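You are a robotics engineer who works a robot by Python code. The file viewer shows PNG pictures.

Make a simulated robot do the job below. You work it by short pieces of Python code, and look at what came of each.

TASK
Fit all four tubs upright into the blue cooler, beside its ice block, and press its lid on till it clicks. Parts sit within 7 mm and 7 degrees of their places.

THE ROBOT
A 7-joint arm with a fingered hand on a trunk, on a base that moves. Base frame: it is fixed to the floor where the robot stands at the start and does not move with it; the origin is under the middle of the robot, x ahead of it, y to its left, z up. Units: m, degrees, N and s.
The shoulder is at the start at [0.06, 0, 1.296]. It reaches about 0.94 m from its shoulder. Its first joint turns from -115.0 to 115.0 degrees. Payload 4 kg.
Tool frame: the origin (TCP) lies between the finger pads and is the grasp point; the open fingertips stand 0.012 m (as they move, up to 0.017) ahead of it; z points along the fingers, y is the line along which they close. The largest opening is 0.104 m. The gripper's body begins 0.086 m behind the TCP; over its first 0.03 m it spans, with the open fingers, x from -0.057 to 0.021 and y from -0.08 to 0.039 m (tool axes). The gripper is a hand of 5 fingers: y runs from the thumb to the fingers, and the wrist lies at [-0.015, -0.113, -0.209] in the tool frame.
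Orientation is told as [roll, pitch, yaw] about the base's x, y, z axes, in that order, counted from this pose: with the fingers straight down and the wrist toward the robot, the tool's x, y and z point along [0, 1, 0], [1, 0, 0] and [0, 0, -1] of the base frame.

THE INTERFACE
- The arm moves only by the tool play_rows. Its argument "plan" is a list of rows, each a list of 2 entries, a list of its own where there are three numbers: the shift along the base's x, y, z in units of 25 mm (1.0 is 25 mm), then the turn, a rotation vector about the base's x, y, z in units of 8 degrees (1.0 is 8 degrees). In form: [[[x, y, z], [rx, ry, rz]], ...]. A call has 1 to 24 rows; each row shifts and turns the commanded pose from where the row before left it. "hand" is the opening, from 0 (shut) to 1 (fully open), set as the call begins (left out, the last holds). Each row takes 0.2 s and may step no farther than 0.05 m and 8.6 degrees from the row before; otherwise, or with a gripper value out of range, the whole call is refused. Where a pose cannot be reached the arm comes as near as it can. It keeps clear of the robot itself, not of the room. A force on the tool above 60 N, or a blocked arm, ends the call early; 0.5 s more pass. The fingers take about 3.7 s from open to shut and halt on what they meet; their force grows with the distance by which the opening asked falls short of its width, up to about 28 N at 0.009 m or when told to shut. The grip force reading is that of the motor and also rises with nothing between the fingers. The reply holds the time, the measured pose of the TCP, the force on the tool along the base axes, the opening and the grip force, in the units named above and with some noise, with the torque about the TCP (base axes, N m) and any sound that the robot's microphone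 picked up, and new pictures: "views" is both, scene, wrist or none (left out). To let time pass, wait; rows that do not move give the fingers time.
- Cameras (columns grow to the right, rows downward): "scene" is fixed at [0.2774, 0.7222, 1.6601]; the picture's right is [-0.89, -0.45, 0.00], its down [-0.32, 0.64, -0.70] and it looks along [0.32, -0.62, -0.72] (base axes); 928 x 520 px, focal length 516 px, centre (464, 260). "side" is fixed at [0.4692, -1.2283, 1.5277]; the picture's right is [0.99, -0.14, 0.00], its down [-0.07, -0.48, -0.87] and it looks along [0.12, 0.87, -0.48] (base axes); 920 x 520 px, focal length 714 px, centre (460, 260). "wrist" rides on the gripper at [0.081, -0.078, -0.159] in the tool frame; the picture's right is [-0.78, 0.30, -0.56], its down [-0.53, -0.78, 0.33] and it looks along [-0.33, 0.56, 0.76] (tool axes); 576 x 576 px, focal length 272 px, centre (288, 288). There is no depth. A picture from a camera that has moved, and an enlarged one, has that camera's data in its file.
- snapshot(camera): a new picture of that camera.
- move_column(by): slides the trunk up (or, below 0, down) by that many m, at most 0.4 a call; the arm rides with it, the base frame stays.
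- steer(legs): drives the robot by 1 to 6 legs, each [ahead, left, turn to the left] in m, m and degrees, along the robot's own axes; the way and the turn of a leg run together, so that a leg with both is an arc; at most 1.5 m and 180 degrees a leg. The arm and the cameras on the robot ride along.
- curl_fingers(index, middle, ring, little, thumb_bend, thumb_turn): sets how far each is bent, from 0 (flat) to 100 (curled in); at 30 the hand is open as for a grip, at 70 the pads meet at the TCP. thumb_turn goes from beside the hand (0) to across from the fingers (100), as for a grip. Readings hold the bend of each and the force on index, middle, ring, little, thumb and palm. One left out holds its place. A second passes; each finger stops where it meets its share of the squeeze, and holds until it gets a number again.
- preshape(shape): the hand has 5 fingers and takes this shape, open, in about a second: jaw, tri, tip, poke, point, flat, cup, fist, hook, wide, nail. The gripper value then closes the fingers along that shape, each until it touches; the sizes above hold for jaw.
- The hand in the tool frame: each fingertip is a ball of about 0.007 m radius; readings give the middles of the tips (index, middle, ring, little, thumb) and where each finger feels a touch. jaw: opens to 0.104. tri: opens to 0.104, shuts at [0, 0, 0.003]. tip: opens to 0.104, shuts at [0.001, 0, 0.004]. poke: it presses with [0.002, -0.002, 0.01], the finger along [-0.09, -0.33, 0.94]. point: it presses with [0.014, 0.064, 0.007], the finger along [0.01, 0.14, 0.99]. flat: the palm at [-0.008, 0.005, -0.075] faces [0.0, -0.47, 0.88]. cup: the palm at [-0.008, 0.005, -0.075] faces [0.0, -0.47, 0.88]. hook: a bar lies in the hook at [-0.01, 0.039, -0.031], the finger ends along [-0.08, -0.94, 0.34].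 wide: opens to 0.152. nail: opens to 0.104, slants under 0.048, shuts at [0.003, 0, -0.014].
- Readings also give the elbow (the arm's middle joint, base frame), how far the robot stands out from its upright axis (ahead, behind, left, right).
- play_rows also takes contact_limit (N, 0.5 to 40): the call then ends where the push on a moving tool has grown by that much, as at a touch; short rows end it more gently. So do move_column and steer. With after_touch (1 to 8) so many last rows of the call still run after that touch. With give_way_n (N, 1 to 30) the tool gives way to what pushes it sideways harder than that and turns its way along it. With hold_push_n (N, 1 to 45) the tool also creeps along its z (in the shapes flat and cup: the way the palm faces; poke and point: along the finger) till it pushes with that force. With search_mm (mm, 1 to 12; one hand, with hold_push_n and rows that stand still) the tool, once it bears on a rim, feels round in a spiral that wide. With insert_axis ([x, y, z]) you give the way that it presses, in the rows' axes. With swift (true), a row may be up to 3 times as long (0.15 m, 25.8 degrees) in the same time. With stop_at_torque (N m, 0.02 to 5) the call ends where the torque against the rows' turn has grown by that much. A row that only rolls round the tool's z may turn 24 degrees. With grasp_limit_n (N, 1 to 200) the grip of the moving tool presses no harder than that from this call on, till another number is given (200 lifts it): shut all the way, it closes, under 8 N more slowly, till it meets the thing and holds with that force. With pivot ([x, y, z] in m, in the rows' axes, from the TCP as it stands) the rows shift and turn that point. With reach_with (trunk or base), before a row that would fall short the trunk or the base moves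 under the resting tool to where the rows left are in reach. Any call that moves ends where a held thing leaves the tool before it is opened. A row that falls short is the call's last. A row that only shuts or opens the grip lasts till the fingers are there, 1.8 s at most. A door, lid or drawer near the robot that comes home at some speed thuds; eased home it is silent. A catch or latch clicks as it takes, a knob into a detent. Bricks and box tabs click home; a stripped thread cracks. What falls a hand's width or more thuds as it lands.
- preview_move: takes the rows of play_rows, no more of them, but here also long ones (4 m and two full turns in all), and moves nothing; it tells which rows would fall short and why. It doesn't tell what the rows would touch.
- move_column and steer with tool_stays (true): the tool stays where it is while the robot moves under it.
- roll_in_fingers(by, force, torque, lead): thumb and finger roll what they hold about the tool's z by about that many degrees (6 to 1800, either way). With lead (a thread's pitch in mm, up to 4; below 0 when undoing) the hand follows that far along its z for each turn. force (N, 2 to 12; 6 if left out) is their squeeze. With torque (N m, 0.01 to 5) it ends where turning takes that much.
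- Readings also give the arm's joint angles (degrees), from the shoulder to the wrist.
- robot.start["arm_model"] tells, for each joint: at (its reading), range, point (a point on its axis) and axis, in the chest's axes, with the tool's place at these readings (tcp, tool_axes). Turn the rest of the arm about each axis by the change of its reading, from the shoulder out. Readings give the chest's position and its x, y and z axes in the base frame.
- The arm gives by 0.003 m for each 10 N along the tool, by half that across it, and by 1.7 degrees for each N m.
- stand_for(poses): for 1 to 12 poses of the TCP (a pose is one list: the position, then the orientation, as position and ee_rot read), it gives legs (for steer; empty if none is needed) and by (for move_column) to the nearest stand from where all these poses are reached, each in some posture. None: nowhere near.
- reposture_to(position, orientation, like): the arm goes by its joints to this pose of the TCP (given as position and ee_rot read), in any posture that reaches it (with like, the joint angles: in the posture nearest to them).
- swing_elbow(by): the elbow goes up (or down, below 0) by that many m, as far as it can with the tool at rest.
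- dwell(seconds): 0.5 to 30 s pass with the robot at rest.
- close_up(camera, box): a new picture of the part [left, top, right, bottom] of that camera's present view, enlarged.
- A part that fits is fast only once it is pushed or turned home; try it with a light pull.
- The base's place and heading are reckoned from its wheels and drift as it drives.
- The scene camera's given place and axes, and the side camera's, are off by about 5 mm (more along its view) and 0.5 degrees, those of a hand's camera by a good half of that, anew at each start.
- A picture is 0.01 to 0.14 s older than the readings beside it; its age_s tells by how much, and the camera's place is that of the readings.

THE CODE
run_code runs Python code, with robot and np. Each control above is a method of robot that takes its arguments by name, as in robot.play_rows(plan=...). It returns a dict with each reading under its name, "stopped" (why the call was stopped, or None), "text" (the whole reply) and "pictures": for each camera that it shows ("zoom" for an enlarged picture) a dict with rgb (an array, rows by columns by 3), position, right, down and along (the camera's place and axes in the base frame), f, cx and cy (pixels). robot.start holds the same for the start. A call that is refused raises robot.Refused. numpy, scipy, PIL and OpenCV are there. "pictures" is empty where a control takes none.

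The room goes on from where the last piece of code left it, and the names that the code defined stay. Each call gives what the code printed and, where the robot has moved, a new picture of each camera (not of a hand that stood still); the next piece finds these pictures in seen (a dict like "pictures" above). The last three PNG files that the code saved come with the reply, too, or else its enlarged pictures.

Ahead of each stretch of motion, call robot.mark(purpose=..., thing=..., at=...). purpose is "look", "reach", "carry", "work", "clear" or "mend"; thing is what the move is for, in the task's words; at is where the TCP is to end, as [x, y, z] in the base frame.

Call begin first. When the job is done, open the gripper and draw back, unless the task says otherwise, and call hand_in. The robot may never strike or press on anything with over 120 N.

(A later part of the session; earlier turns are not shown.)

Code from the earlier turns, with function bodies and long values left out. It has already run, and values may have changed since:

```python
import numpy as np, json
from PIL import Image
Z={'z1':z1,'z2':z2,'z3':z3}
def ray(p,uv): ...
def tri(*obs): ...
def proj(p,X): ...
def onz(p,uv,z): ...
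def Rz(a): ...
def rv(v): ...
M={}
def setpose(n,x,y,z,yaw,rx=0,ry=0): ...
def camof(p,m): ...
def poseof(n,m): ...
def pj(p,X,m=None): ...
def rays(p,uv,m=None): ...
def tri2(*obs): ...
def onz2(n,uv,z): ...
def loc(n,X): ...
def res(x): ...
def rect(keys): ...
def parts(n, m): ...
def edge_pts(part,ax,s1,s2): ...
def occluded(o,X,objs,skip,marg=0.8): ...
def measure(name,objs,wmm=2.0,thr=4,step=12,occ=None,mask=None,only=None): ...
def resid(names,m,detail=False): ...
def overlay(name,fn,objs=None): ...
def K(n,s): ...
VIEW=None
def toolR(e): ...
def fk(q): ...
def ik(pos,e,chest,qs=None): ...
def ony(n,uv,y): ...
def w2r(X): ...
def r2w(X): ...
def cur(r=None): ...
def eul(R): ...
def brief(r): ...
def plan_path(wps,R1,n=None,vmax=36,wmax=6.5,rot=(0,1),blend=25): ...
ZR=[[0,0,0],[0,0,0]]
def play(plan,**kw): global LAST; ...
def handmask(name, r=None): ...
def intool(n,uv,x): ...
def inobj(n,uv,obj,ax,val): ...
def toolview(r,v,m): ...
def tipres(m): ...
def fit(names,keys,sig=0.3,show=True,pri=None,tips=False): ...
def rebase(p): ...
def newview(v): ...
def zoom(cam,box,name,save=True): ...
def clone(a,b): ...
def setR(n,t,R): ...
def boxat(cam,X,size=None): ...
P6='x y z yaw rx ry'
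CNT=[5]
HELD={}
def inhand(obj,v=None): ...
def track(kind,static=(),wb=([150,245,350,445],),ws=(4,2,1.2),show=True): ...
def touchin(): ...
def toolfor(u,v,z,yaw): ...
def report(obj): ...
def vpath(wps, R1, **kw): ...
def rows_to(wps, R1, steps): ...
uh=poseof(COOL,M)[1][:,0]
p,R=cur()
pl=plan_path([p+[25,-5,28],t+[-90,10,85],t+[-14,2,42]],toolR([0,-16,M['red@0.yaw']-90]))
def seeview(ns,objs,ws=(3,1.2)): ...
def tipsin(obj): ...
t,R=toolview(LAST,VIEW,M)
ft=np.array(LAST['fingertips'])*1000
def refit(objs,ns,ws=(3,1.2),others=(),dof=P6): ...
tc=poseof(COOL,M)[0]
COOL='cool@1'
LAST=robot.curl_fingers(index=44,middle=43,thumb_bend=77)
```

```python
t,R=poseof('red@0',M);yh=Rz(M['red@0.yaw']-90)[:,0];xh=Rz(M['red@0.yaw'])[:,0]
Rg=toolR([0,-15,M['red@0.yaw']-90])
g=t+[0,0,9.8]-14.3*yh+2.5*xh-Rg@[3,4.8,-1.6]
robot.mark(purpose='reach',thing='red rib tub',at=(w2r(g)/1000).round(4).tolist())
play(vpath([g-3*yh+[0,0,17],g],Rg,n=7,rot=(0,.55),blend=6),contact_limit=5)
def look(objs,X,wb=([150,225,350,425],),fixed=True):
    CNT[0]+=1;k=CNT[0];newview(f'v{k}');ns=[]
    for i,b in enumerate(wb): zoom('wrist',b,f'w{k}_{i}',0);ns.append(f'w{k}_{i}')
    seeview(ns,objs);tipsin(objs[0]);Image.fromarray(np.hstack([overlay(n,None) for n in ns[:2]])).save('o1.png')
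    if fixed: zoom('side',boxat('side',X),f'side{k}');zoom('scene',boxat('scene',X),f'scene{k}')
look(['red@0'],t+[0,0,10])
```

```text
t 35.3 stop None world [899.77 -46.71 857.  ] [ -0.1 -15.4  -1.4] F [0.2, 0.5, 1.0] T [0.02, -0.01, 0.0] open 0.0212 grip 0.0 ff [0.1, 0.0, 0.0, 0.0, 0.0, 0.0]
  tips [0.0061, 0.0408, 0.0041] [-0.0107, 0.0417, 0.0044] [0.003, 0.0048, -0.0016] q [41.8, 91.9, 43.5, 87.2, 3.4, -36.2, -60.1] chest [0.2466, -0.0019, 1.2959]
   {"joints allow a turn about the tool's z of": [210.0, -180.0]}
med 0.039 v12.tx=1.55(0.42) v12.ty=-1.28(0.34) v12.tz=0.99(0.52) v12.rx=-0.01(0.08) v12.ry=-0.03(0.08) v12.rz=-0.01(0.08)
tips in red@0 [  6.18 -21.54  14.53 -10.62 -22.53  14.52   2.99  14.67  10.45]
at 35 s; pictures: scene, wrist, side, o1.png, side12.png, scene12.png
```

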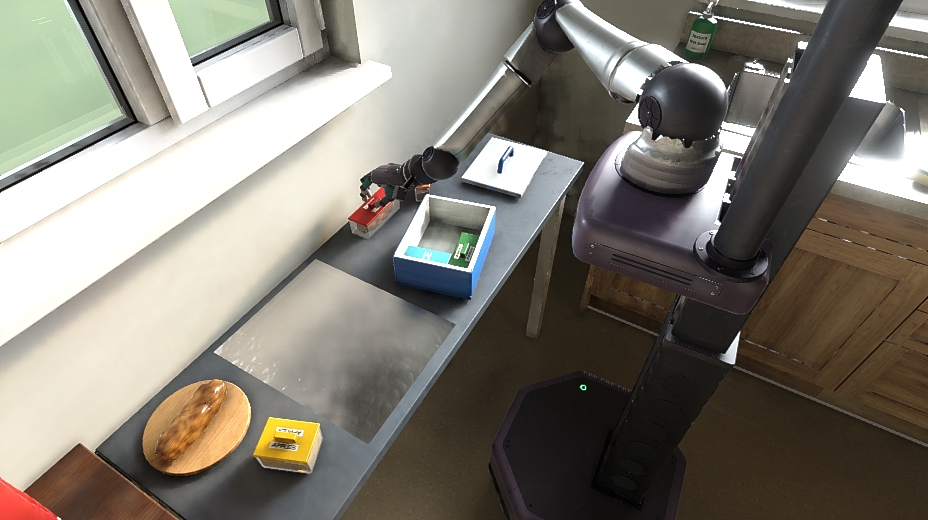

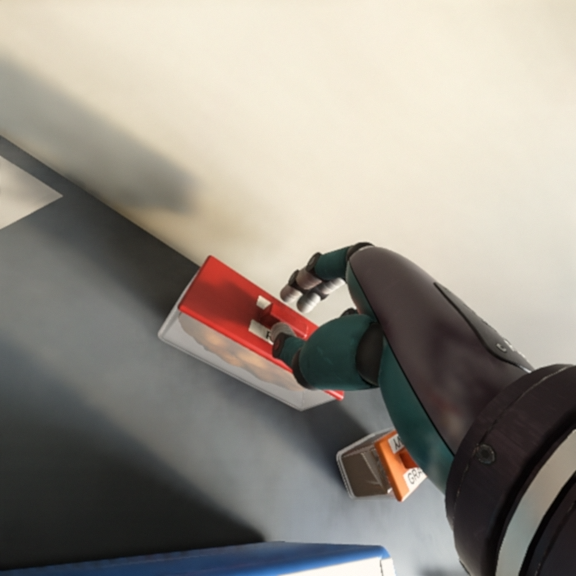

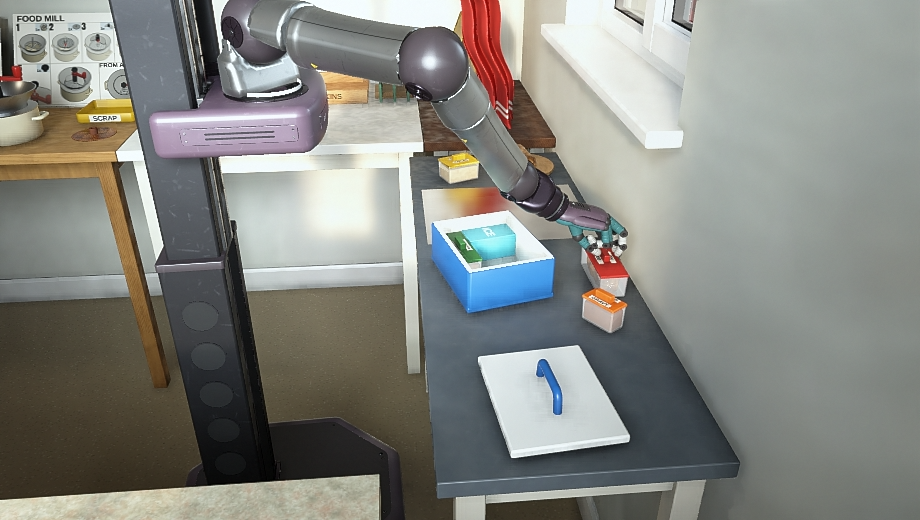

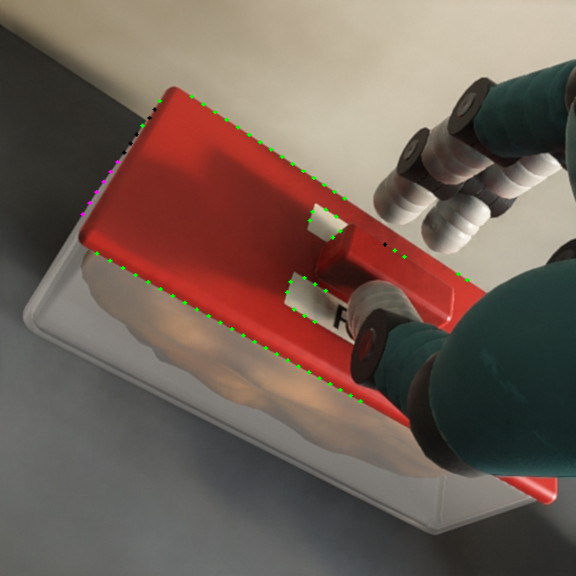

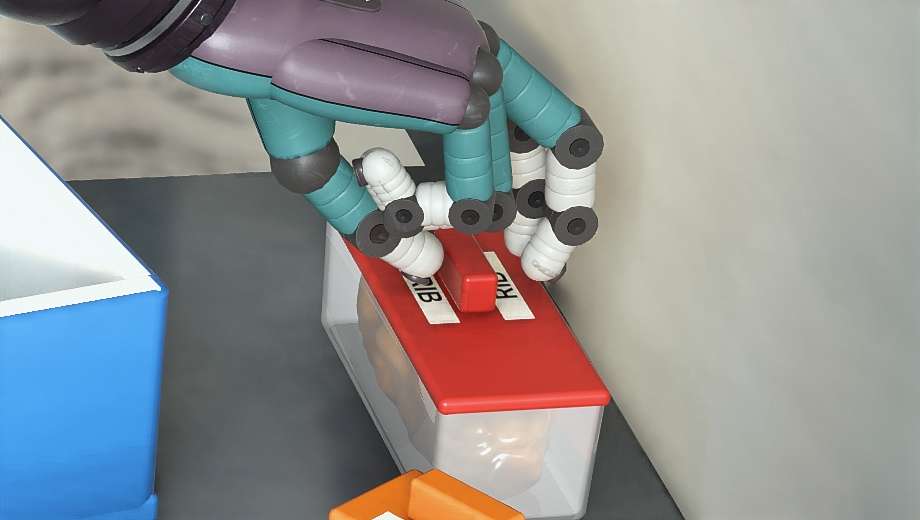

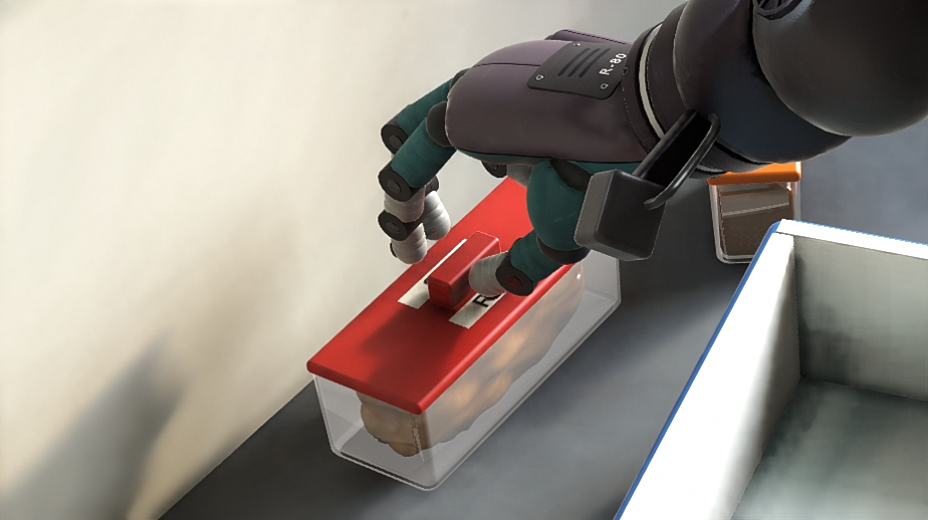

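```python
print(loc('red@0',tri2(('side12',(540,262)),('scene12',(436,226)))[0]),loc('red@0',tri2(('side12',(423,257)),('scene12',(485,277)))[0]))
play([[[0.02,0,-0.06],[0,0.1,0]]],contact_limit=4)
LAST=robot.curl_fingers(index=55.5,middle=54,thumb_bend=80);brief(LAST);print(LAST['bend'])
t,R=toolview(LAST,VIEW,M);to,Ro=poseof('red@0',M);HELD['t']=(to-t)@R;HELD['R']=R.T@Ro
obj,ns=track('red',wb=([150,225,350,425],),ws=(3,1.2));touchin()
```

```text
[-10.93 -21.38  13.87] [ 3.17 13.08 10.51]
t 36.2 stop None world [900.97 -47.4  855.8 ] [ -0.1 -14.4  -1.5] F [-0.6, -0.5, 1.0] T [0.02, -0.02, -0.03] open 0.0211 grip 0.5 ff [0.0, 0.1, 0.0, 0.0, 0.5, 0.0]
  tips [0.0061, 0.0408, 0.0041] [-0.0107, 0.0417, 0.0044] [0.003, 0.0048, -0.0016] q [41.2, 92.2, 43.2, 86.1, 4.8, -35.2, -60.8] chest [0.2465, -0.002, 1.2994]
   {'touch': [None, None, None, None, [0.006, 0.0063, 0.0061]], "joints allow a turn about the tool's z of": [210.0, -180.0]}
t 37.4 stop None world [900.77 -47.3  856.  ] [ -0.2 -14.4  -1.4] F [0.7, 0.3, 1.1] T [-0.01, -0.01, 0.03] open 0.0079 grip 8.1 ff [3.6, 4.9, 0.1, 0.1, 7.6, 0.0]
  tips [0.006, 0.0301, 0.0043] [-0.0106, 0.0291, 0.0043] [0.0033, 0.0087, -0.0045] q [41.2, 92.1, 43.1, 86.2, 4.7, -35.3, -60.8] chest [0.2467, -0.0019, 1.2994]
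   {'mean force': [0.03, 0.23, 0.33], 'touch': [[0.0056, 0.0252, 0.002], [-0.0108, 0.0239, 0.0033], None, None, [0.0038, 0.0139, -0.0033]]}
[52.0, 53.0, 95.0, 96.0, 80.0, 100.0]
med 0.043 v13.tx=0.98(0.43) v13.ty=-0.52(0.37) v13.tz=0.31(0.50) v13.rx=-0.00(0.08) v13.ry=-0.03(0.08) v13.rz=-0.00(0.08) red@13.x=920.36(0.11) red@13.y=-48.14(0.24) red@13.z=850.38(0.11) red@13.yaw=86.81(0.21) red@13.rx=0.02(0.23) red@13.ry=0.02(0.21)
in hand [ 0.19 16.48 10.42] [88.2  14.45  0.22]
 touch i [ 5.64 -6.18 10.31]
 touch m [-10.79  -5.74   8.79]
 touch t [ 3.48  6.03 12.63]
 tips [  6.2  -11.48   9.3  -10.43 -11.02   9.11   2.81  11.35  12.5 ]
at 37 s; pictures: scene, wrist, side, o1.png, o2.png, o3.png
```

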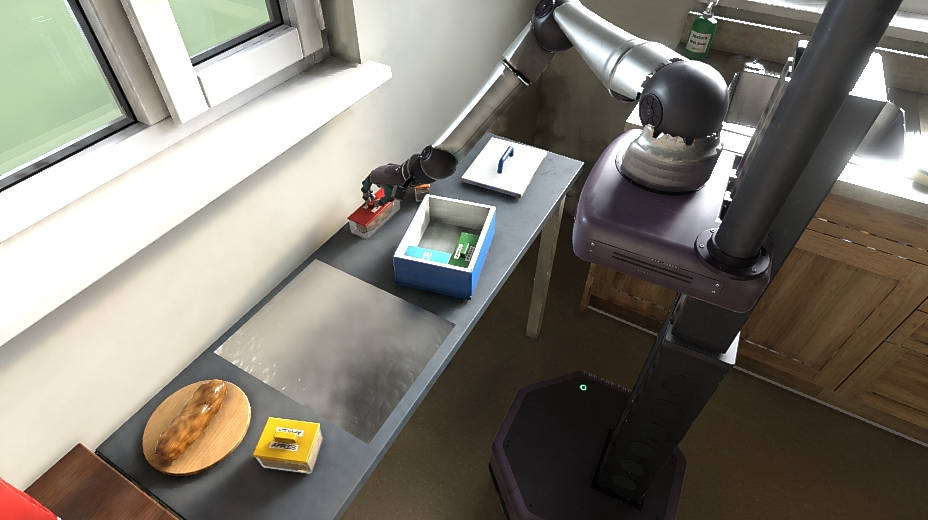

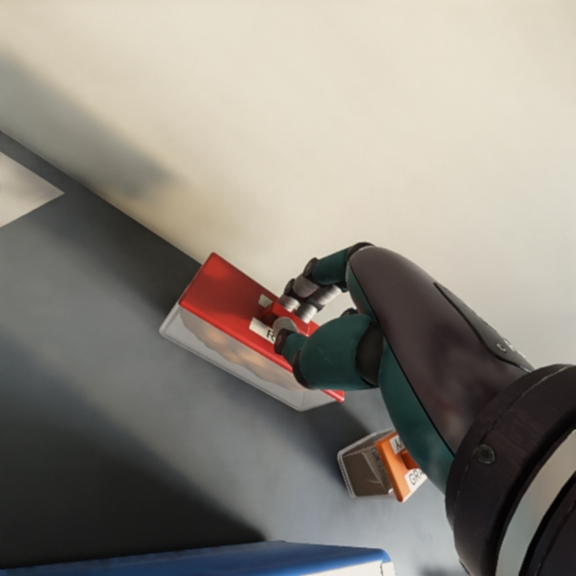

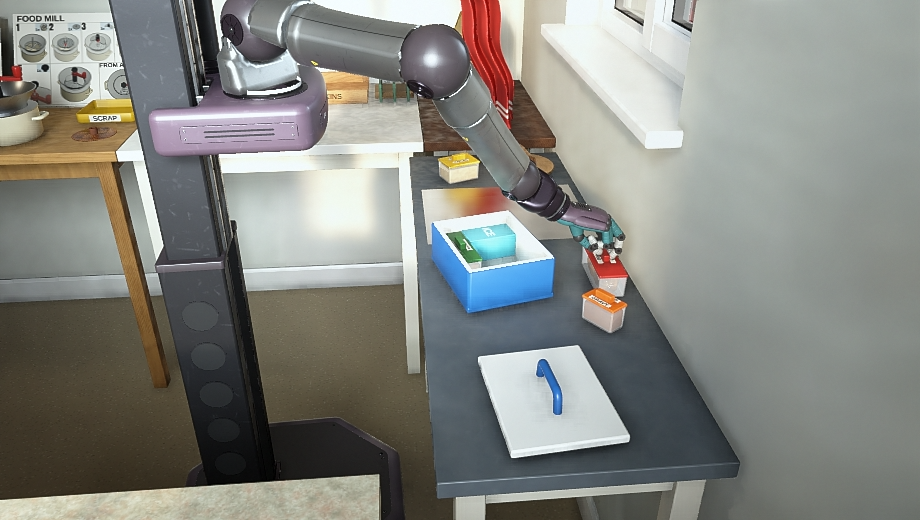

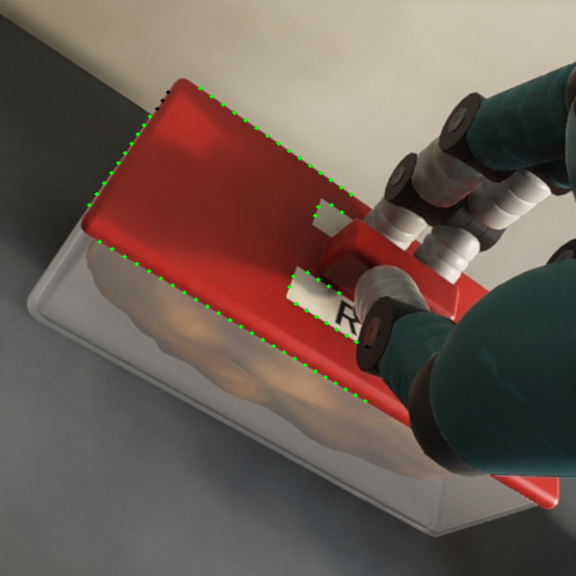

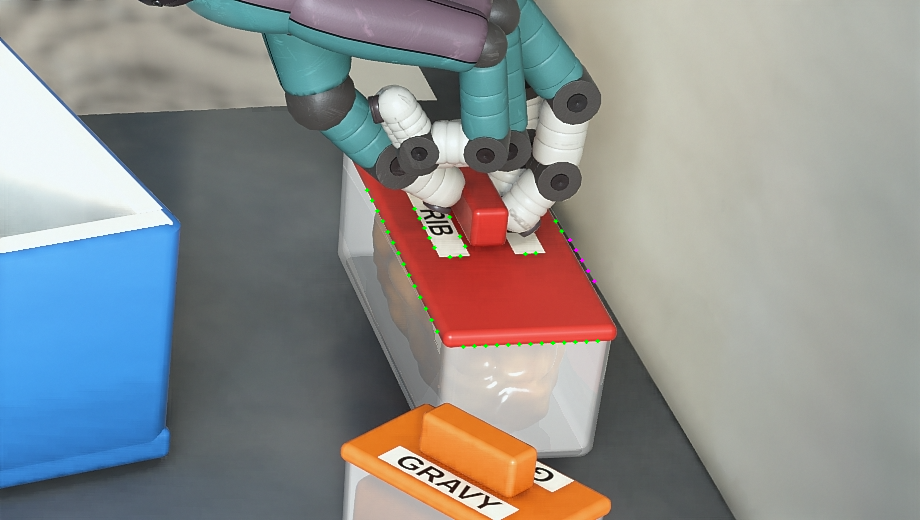

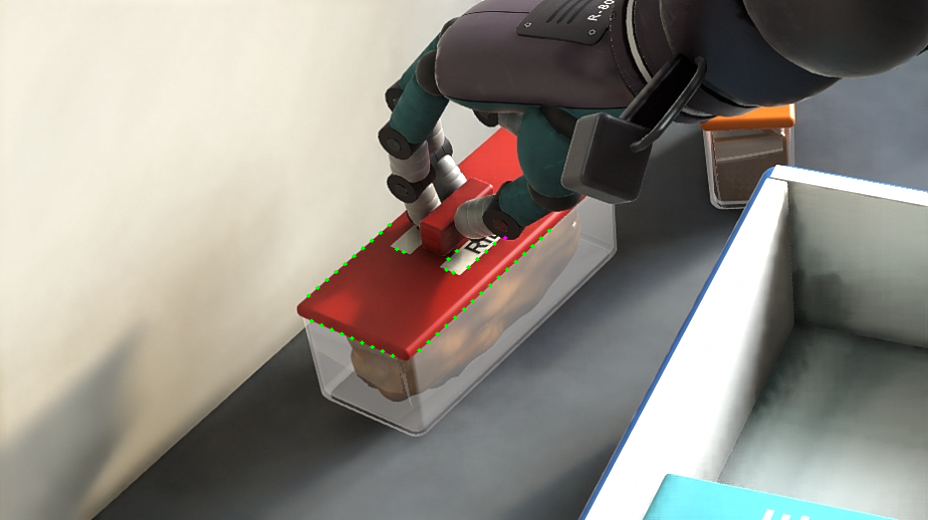

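```python
robot.mark(purpose='carry',thing='red rib tub',at=(w2r(toolfor(46,-27.7,-24,90)[0])/1000).round(4).tolist())
p,R=cur()
play(plan_path([p+[-2,0,22]],None,n=4))
obj,ns=track('red',wb=([150,225,350,425],));touchin();print(LAST['bend'])
```

```text
t 38.7 stop None world [900.17 -48.71 878.8 ] [ -0.2 -14.3  -1.5] F [-0.8, -0.6, -2.4] T [-0.02, 0.05, 0.0] open 0.0079 grip 7.9 ff [4.6, 3.9, 0.1, 0.0, 8.4, 0.0]
  tips [0.006, 0.0301, 0.0043] [-0.0113, 0.0275, 0.0048] [0.0038, 0.0072, -0.0041] q [41.9, 88.8, 43.9, 89.4, 7.8, -35.6, -62.3] chest [0.2481, -0.0023, 1.2987]
   {'touch': [[0.0059, 0.0249, 0.0024], [-0.0111, 0.0222, 0.0034], None, None, [0.0043, 0.0139, -0.0035]], "joints allow a turn about the tool's z of": [220.0, -180.0]}
med 0.026 v14.tx=-0.36(0.42) v14.ty=0.85(0.36) v14.tz=-0.76(0.49) v14.rx=0.02(0.08) v14.ry=0.02(0.08) v14.rz=0.01(0.08) red@14.x=917.50(0.08) red@14.y=-47.67(0.21) red@14.z=871.06(0.10) red@14.yaw=79.01(0.18) red@14.rx=1.34(0.20) red@14.ry=1.55(0.18)
in hand [ 0.61 15.46 11.06] [80.15 15.86  1.53]
 touch i [ 6.59 -5.71 10.77]
 touch m [-10.59  -6.21   9.51]
 touch t [ 3.09  6.07 13.48]
 tips [  7.59 -11.14  10.36  -9.89 -11.65   9.62   1.48  12.5   12.24]
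[52.0, 55.0, 95.0, 96.0, 79.0, 100.0]
at 39 s; pictures: scene, wrist, side, o1.png, o2.png, o3.png
```

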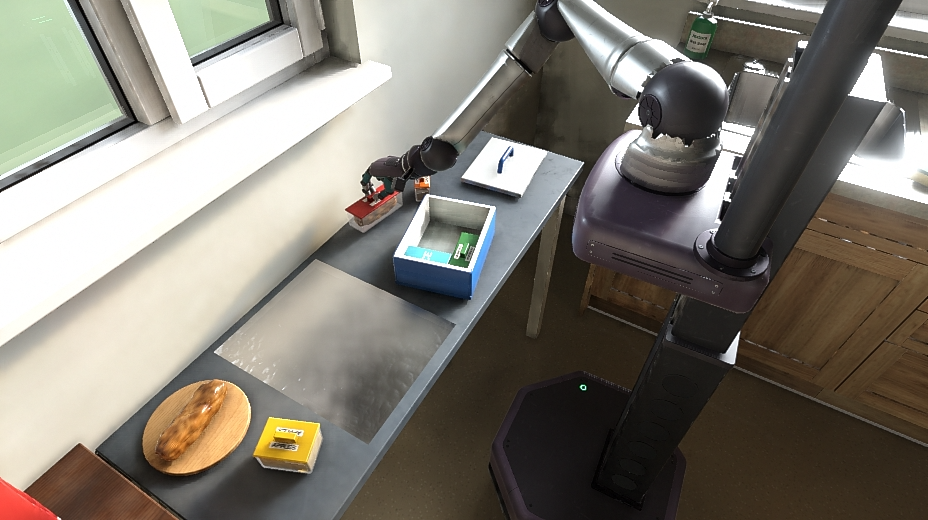

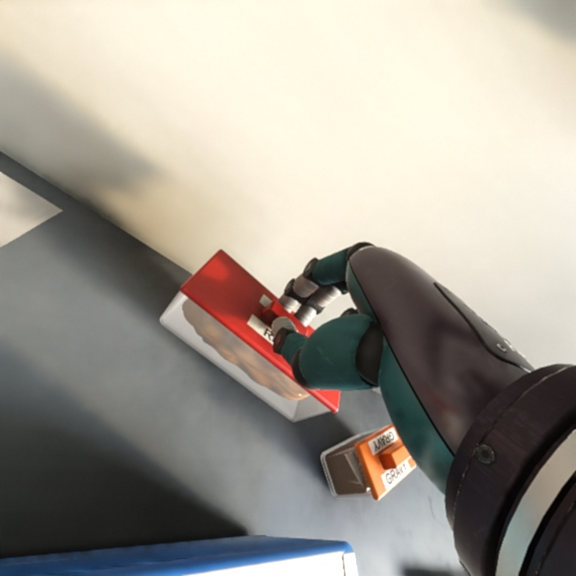

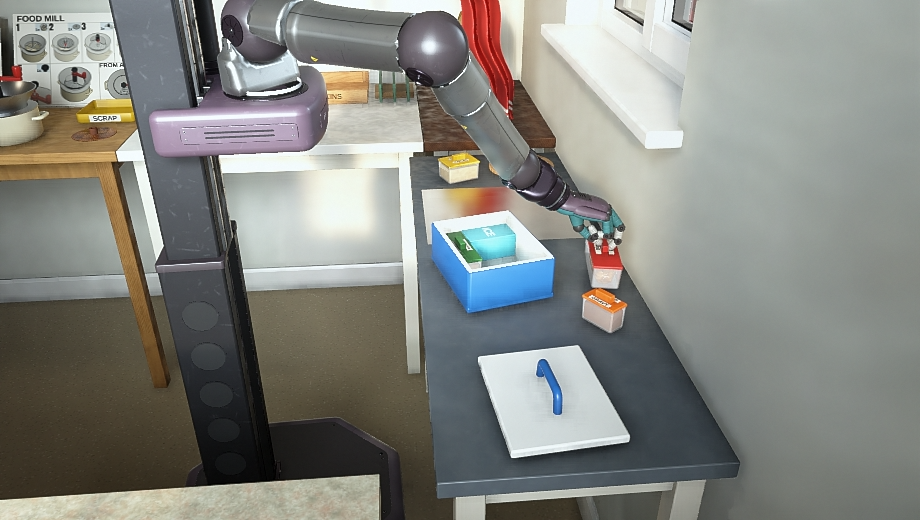

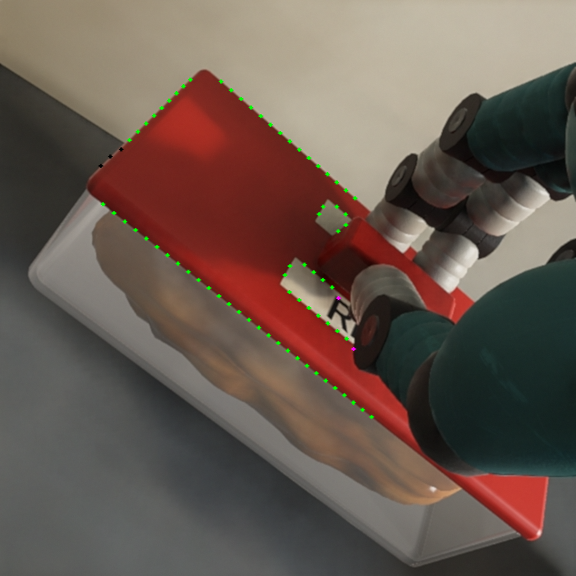

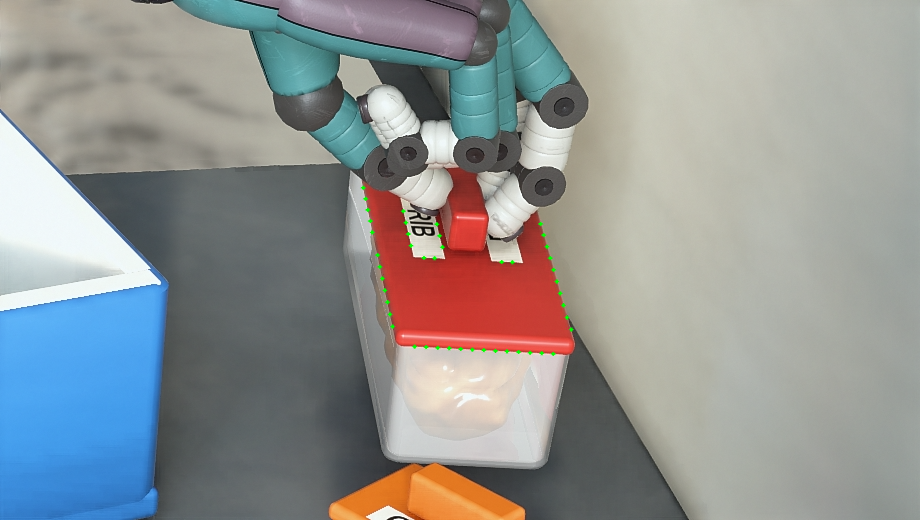

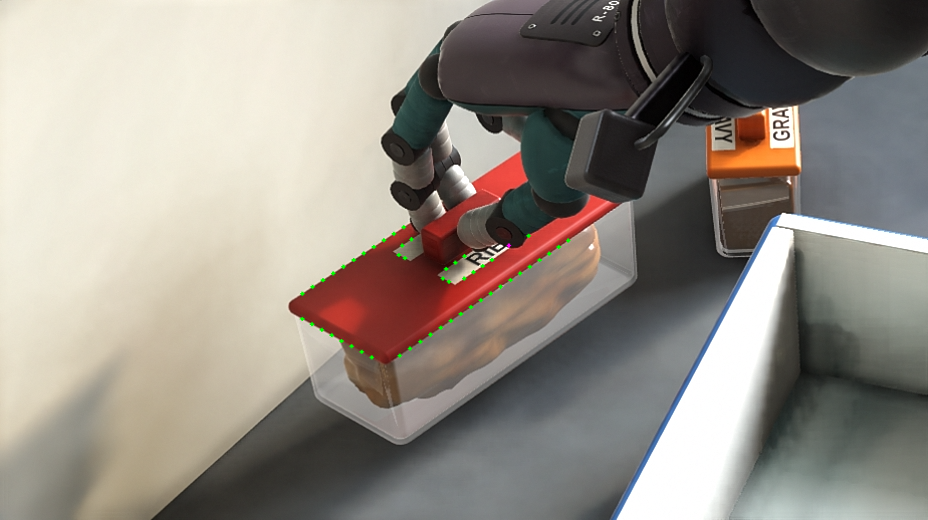

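```python
g,Rg=toolfor(42,-27.7,60,90);print(g,eul(Rg))
p,R=cur()
pl=plan_path([[p[0]-25,p[1]+5,g[2]+9],g+[30,-2,8],g],Rg,vmax=20,blend=35)
print(len(pl),robot.preview_move(plan=pl)['text'])
play(pl)
WB=([150,225,350,425],[60,120,480,540])
STAT=[COOL,'green@p']
obj,ns=track('red',STAT,wb=WB);touchin();report(obj)
```

```text
[727.66 -38.58 955.91] [ -1.53 -15.86  21.34]
15 every row is in reach
fingertips at the last pose, as now bent (base frame): [[0.751, -0.024, 0.96], [0.755, -0.042, 0.96], [0.713, -0.07, 1.007], [0.715, -0.083, 1.014], [0.73, -0.034, 0.962]]
t 42.3 stop None world [726.14 -38.73 955.1 ] [ -1.5 -15.7  21.1] F [-0.5, 0.4, -2.7] T [-0.08, 0.0, 0.01] open 0.0079 grip 8.9 ff [4.7, 3.9, 0.0, 0.0, 8.5, 0.0]
  tips [0.006, 0.0301, 0.0043] [-0.0113, 0.0275, 0.0048] [0.0052, 0.0076, -0.0041] q [68.5, 78.4, 45.3, 122.8, -16.6, -28.5, -67.4] chest [0.2468, -0.0023, 1.297]
   {'touch': [[0.0058, 0.0247, 0.0033], [-0.0115, 0.0212, 0.0025], None, None, [0.0033, 0.0142, -0.0032]], "joints allow a turn about the tool's z of": [100.0, -220.0]}
med 0.048 v15.tx=0.62(0.23) v15.ty=-0.13(0.28) v15.tz=1.13(0.19) v15.rx=-0.01(0.06) v15.ry=-0.06(0.06) v15.rz=-0.02(0.05) red@15.x=743.43(0.10) red@15.y=-32.21(0.13) red@15.z=949.83(0.09) red@15.yaw=100.68(0.15) red@15.rx=0.03(0.13) red@15.ry=0.63(0.17)
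in hand [ 0.6  15.41 11.14] [79.51 16.33  1.8 ]
 touch i [ 6.58 -5.66  9.98]
 touch m [-11.08  -5.13  10.28]
 touch t [ 2.15  5.65 13.34]
 tips [  7.74 -11.    10.53  -9.73 -11.68   9.84   2.85  12.46  12.29]
red@15 in cooler [ 41.15 -27.96  60.35] yaw 89.18 tilt 0.03 0.63
  z 0 min [ 12.13 -99.99  59.86] max [70.17 44.07 60.83]
  z -51.5 min [ 11.58 -99.85   8.37] max [69.62 44.21  9.33]
at 42 s; pictures: scene, wrist, side, o1.png, o2.png, o3.png
```

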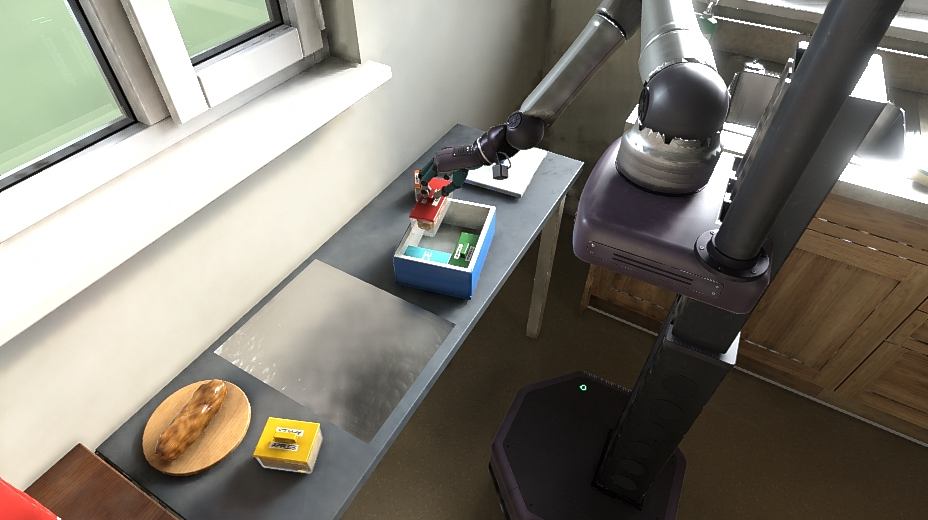

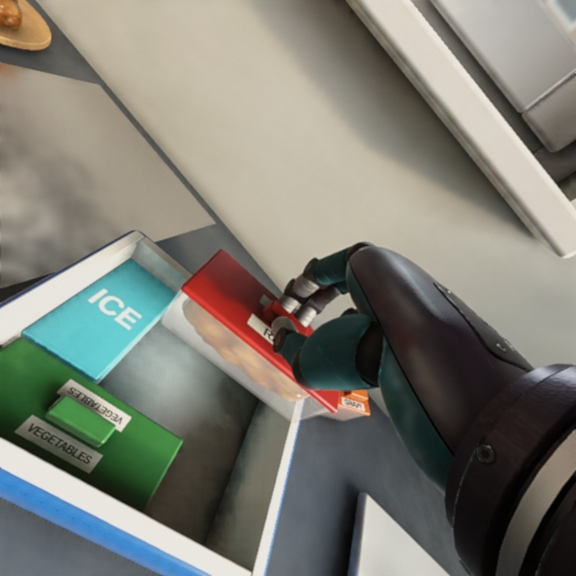

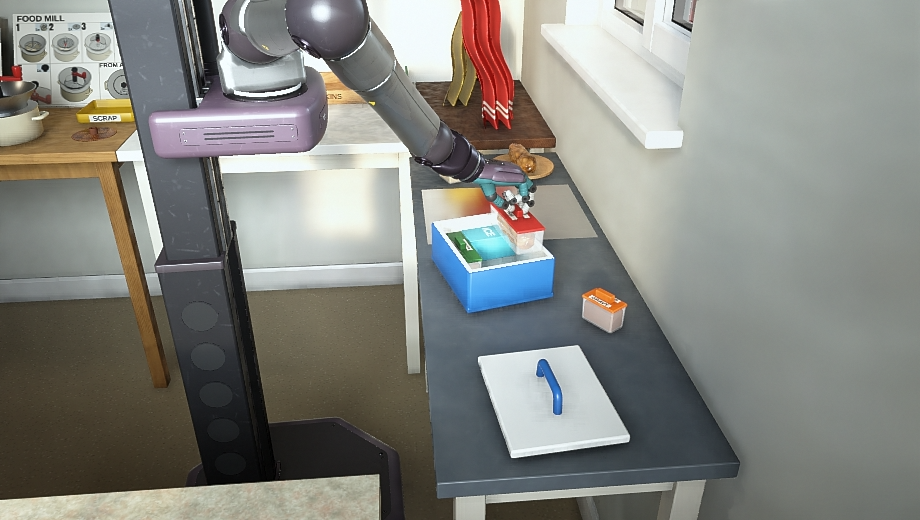

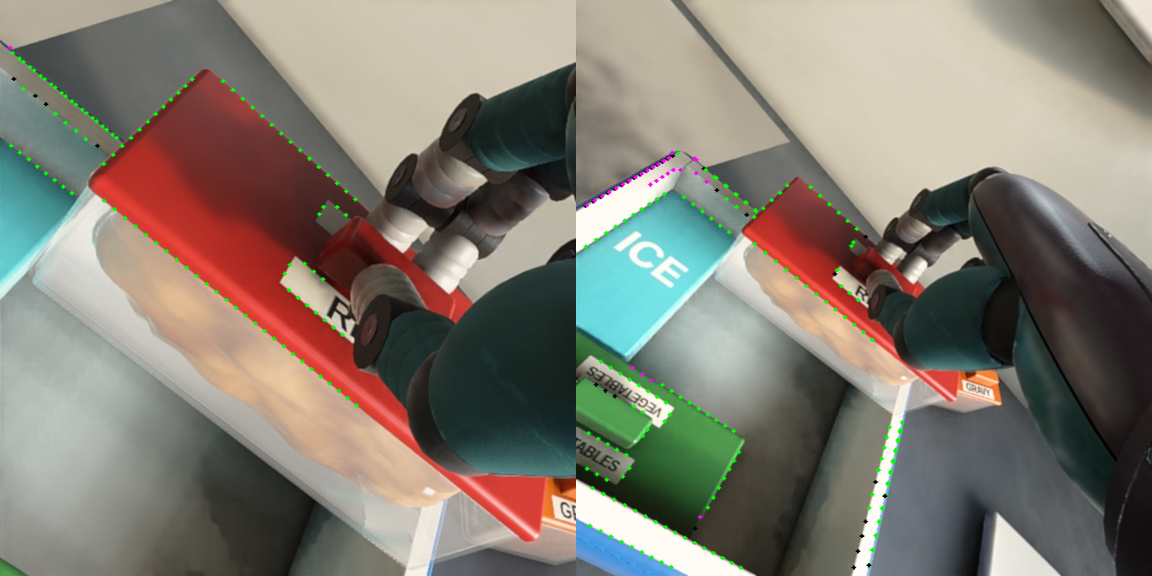

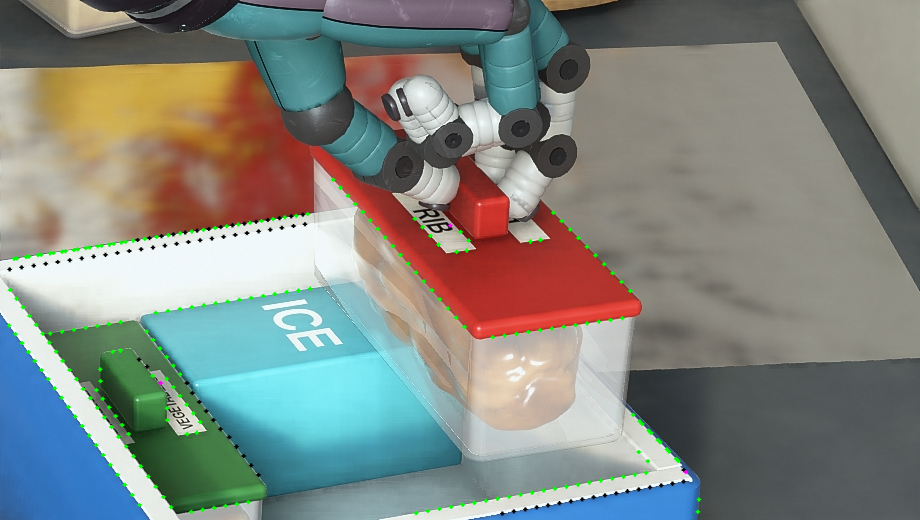

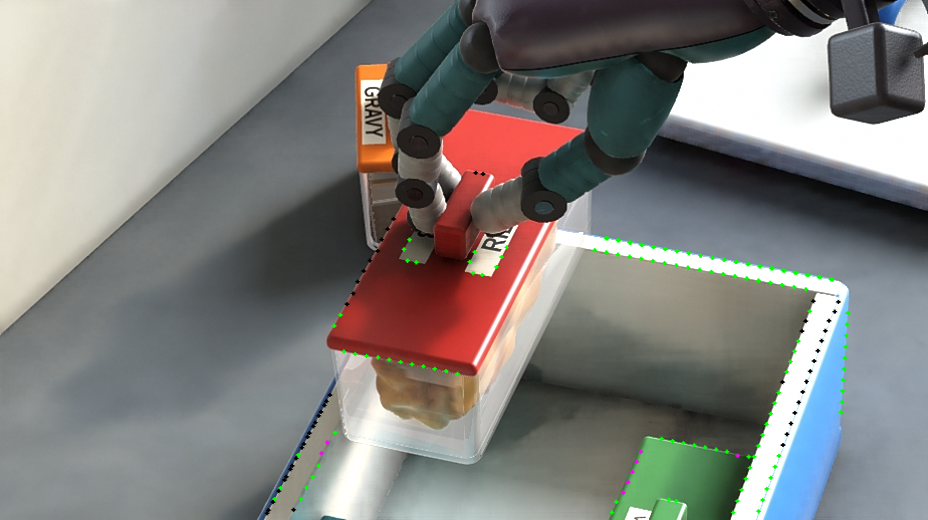

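```python
print('DIP',inobj(ns[-2],(556,157),obj,0,-15),inobj(ns[-2],(577,155),obj,0,-15))
g1,Rg=toolfor(43.5,-26.8,54,90);g2,_=toolfor(44.5,-27.7,33,90);g3,_=toolfor(45.3,-27.7,10,90)
play(rows_to([g1,g2,g3],Rg,[2,5,5]),contact_limit=3)
obj,ns=track('red',STAT,wb=WB);touchin();report(obj)
```

```text
DIP [-15.   -21.69  24.13] [-15.   -28.86  23.86]
t 45.4 stop None world [731.63 -36.91 905.3 ] [ -1.4 -16.3  22.2] F [-0.6, -0.9, -2.8] T [-0.02, 0.07, -0.03] open 0.0079 grip 8.9 ff [4.7, 3.8, 0.0, 0.0, 8.5, 0.1]
  tips [0.006, 0.0301, 0.0043] [-0.0113, 0.0275, 0.0048] [0.0052, 0.0076, -0.0041] q [68.7, 87.8, 42.9, 116.7, -22.9, -27.9, -69.2] chest [0.2457, -0.0029, 1.2953]
   {'touch': [[0.0072, 0.0251, 0.0035], [-0.0106, 0.0216, 0.0022], None, None, [0.0039, 0.014, -0.0032]], "joints allow a turn about the tool's z of": [70.0, -300.0]}
med 0.052 v16.tx=-1.17(0.19) v16.ty=0.05(0.23) v16.tz=0.50(0.20) v16.rx=-0.00(0.06) v16.ry=0.02(0.07) v16.rz=0.01(0.05) red@16.x=746.78(0.09) red@16.y=-29.50(0.12) red@16.z=899.51(0.09) red@16.yaw=101.87(0.13) red@16.rx=0.17(0.13) red@16.ry=0.30(0.17)
in hand [ 0.88 15.44 11.  ] [79.57 16.5   1.68]
 touch i [ 7.73 -5.88  9.75]
 touch m [-10.43  -5.28  10.5 ]
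 touch t [ 2.41  5.92 13.11]
 tips [  7.44 -11.03  10.44 -10.04 -11.71   9.71   2.56  12.44  12.12]
red@16 in cooler [ 44.96 -25.97  10.03] yaw 90.37 tilt 0.17 0.3
  z 0 min [ 16.5  -97.79   9.61] max [73.43 45.85 10.44]
  z -51.5 min [ 16.26 -97.59 -41.89] max [ 73.19  46.05 -41.06]
at 45 s; pictures: scene, wrist, side, o1.png, o2.png, o3.png
```

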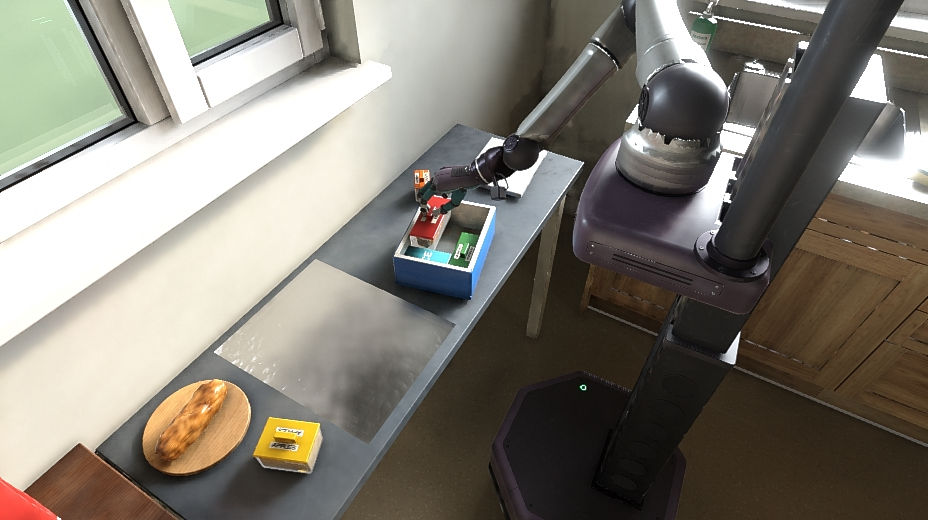

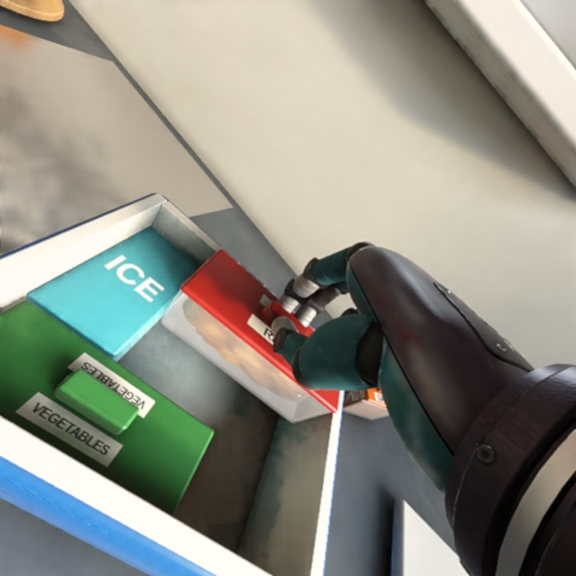

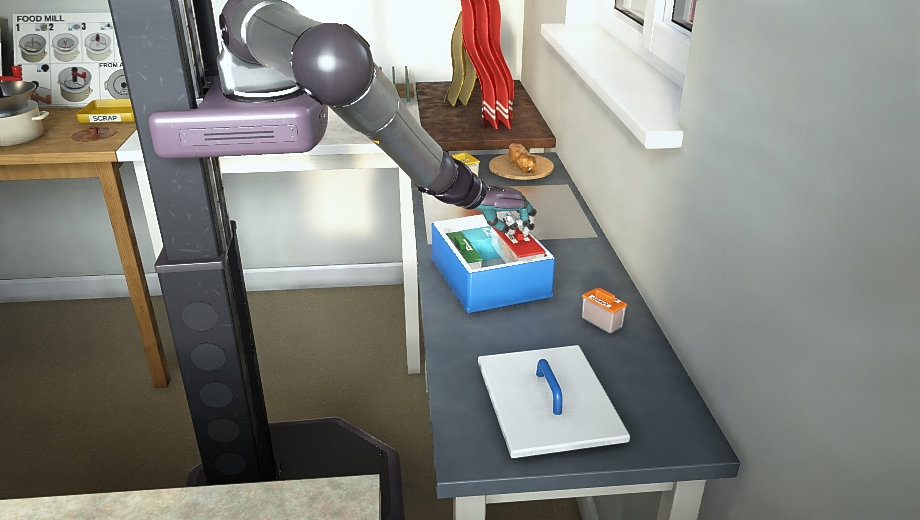

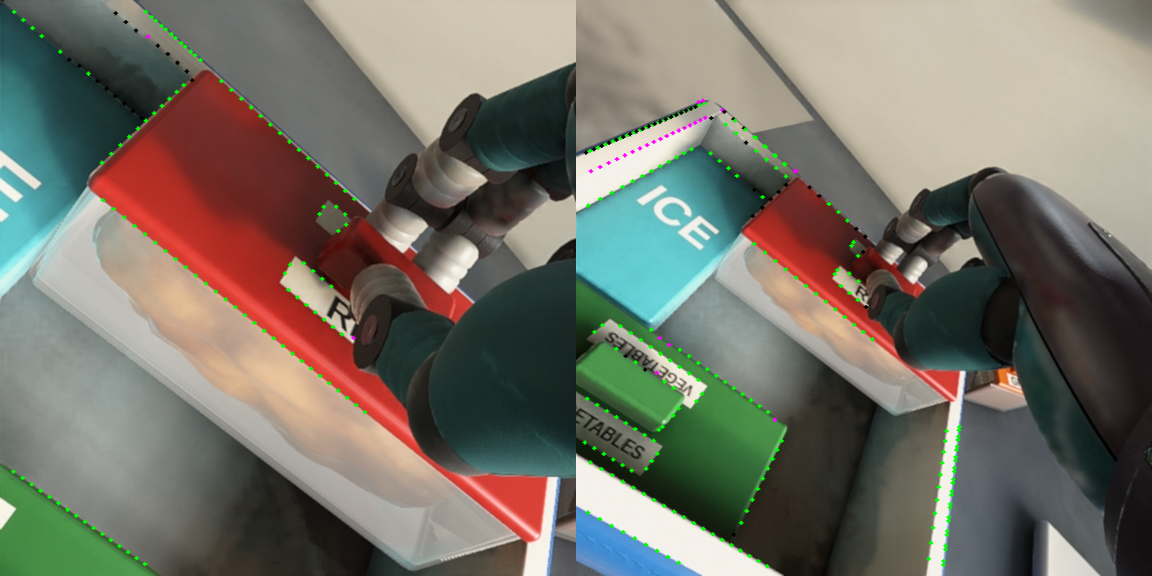

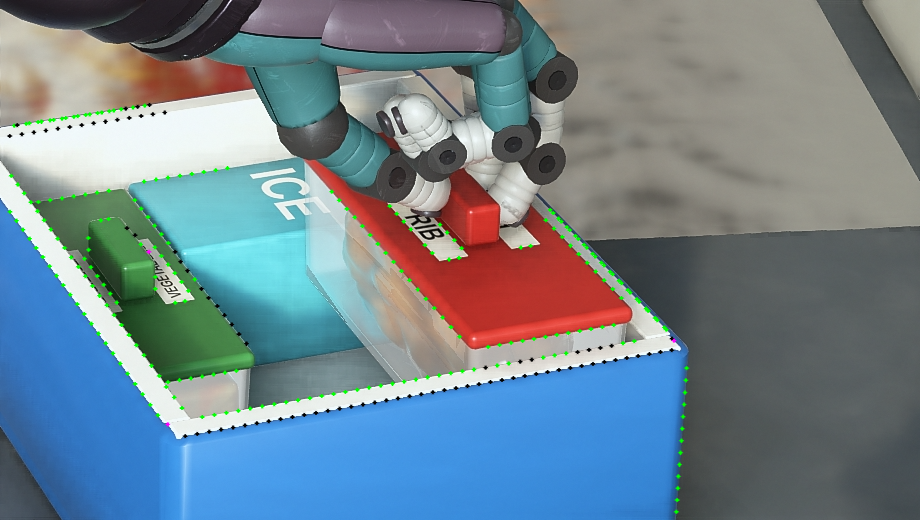

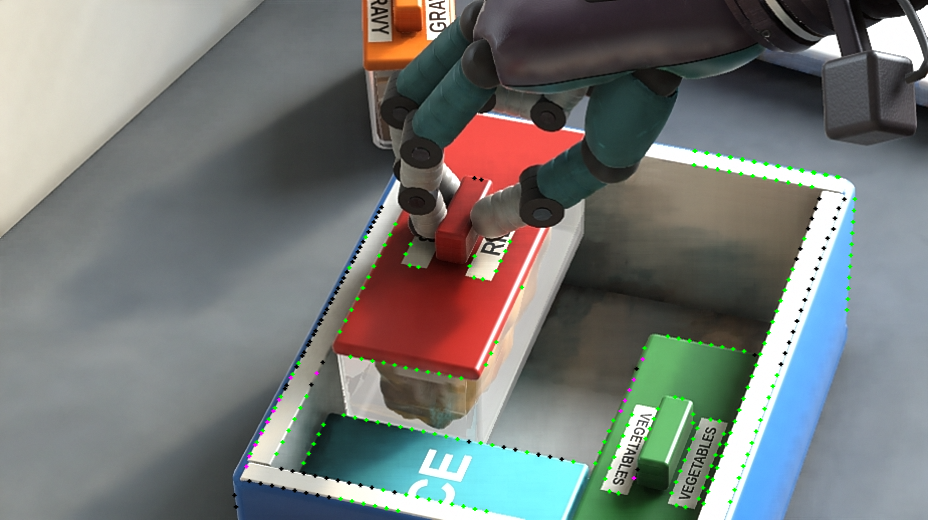

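```python
g1,Rg=toolfor(45.8,-27.7,7,90);g2,_=toolfor(46.0,-28.0,-17,90);g3,_=toolfor(46.0,-28.0,-25,90)
play(rows_to([g1,g2,g3],Rg,[1,6,5])+[ZR,ZR],contact_limit=3)
obj,ns=track('red',STAT,wb=WB);touchin();report(obj)
```

```text
t 48.8 stop stopped in row 14: the force on the tool changed by as much as was asked; the commanded pose now lies on the row's line, as far along as the tool got world [731.24 -39.91 871.4 ] [ -1.8 -16.6  21.8] F [0.3, 0.2, -0.1] T [-0.02, -0.01, 0.02] open 0.0079 grip 9.3 ff [5.0, 4.3, 0.0, 0.0, 8.6, 0.0]
  tips [0.006, 0.0301, 0.0043] [-0.0113, 0.0275, 0.0048] [0.0048, 0.0094, -0.0051] q [69.4, 94.1, 41.5, 112.4, -27.0, -28.2, -70.2] chest [0.2456, -0.0029, 1.2954]
   {'mean force': [0.61, -0.13, -0.18], 'touch': [[0.0069, 0.025, 0.003], [-0.0113, 0.0219, 0.0034], None, None, [0.004, 0.0144, -0.0034]], "joints allow a turn about the tool's z of": [50.0, -300.0], 'stopped in row 14': "the force on the tool changed by as much as was asked; the commanded pose now lies on the row's line, as far along as the tool got"}
med 0.045 v17.tx=0.63(0.14) v17.ty=0.69(0.19) v17.tz=-0.26(0.19) v17.rx=0.08(0.05) v17.ry=-0.07(0.06) v17.rz=0.01(0.05) red@17.x=748.66(0.11) red@17.y=-31.93(0.12) red@17.z=865.61(0.12) red@17.yaw=101.23(0.24) red@17.rx=-0.16(0.26) red@17.ry=0.00(0.23)
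in hand [ 0.71 15.69 10.59] [79.48 16.75  1.59]
 touch i [ 7.53 -5.5   9.78]
 touch m [-10.92  -5.87   8.99]
 touch t [ 2.66  5.82 12.93]
 tips [  7.57 -10.83  10.03  -9.9  -11.55   9.26   2.53  11.16  13.09]
red@17 in cooler [ 46.33 -28.73 -23.87] yaw 89.74 tilt -0.16 0.0
  z 0 min [  18.   -100.5   -24.08] max [ 74.66  43.04 -23.66]
  z -51.5 min [  17.97 -100.64  -75.58] max [ 74.63  42.9  -75.16]
at 49 s; pictures: scene, wrist, side, o1.png, o2.png, o3.png
```

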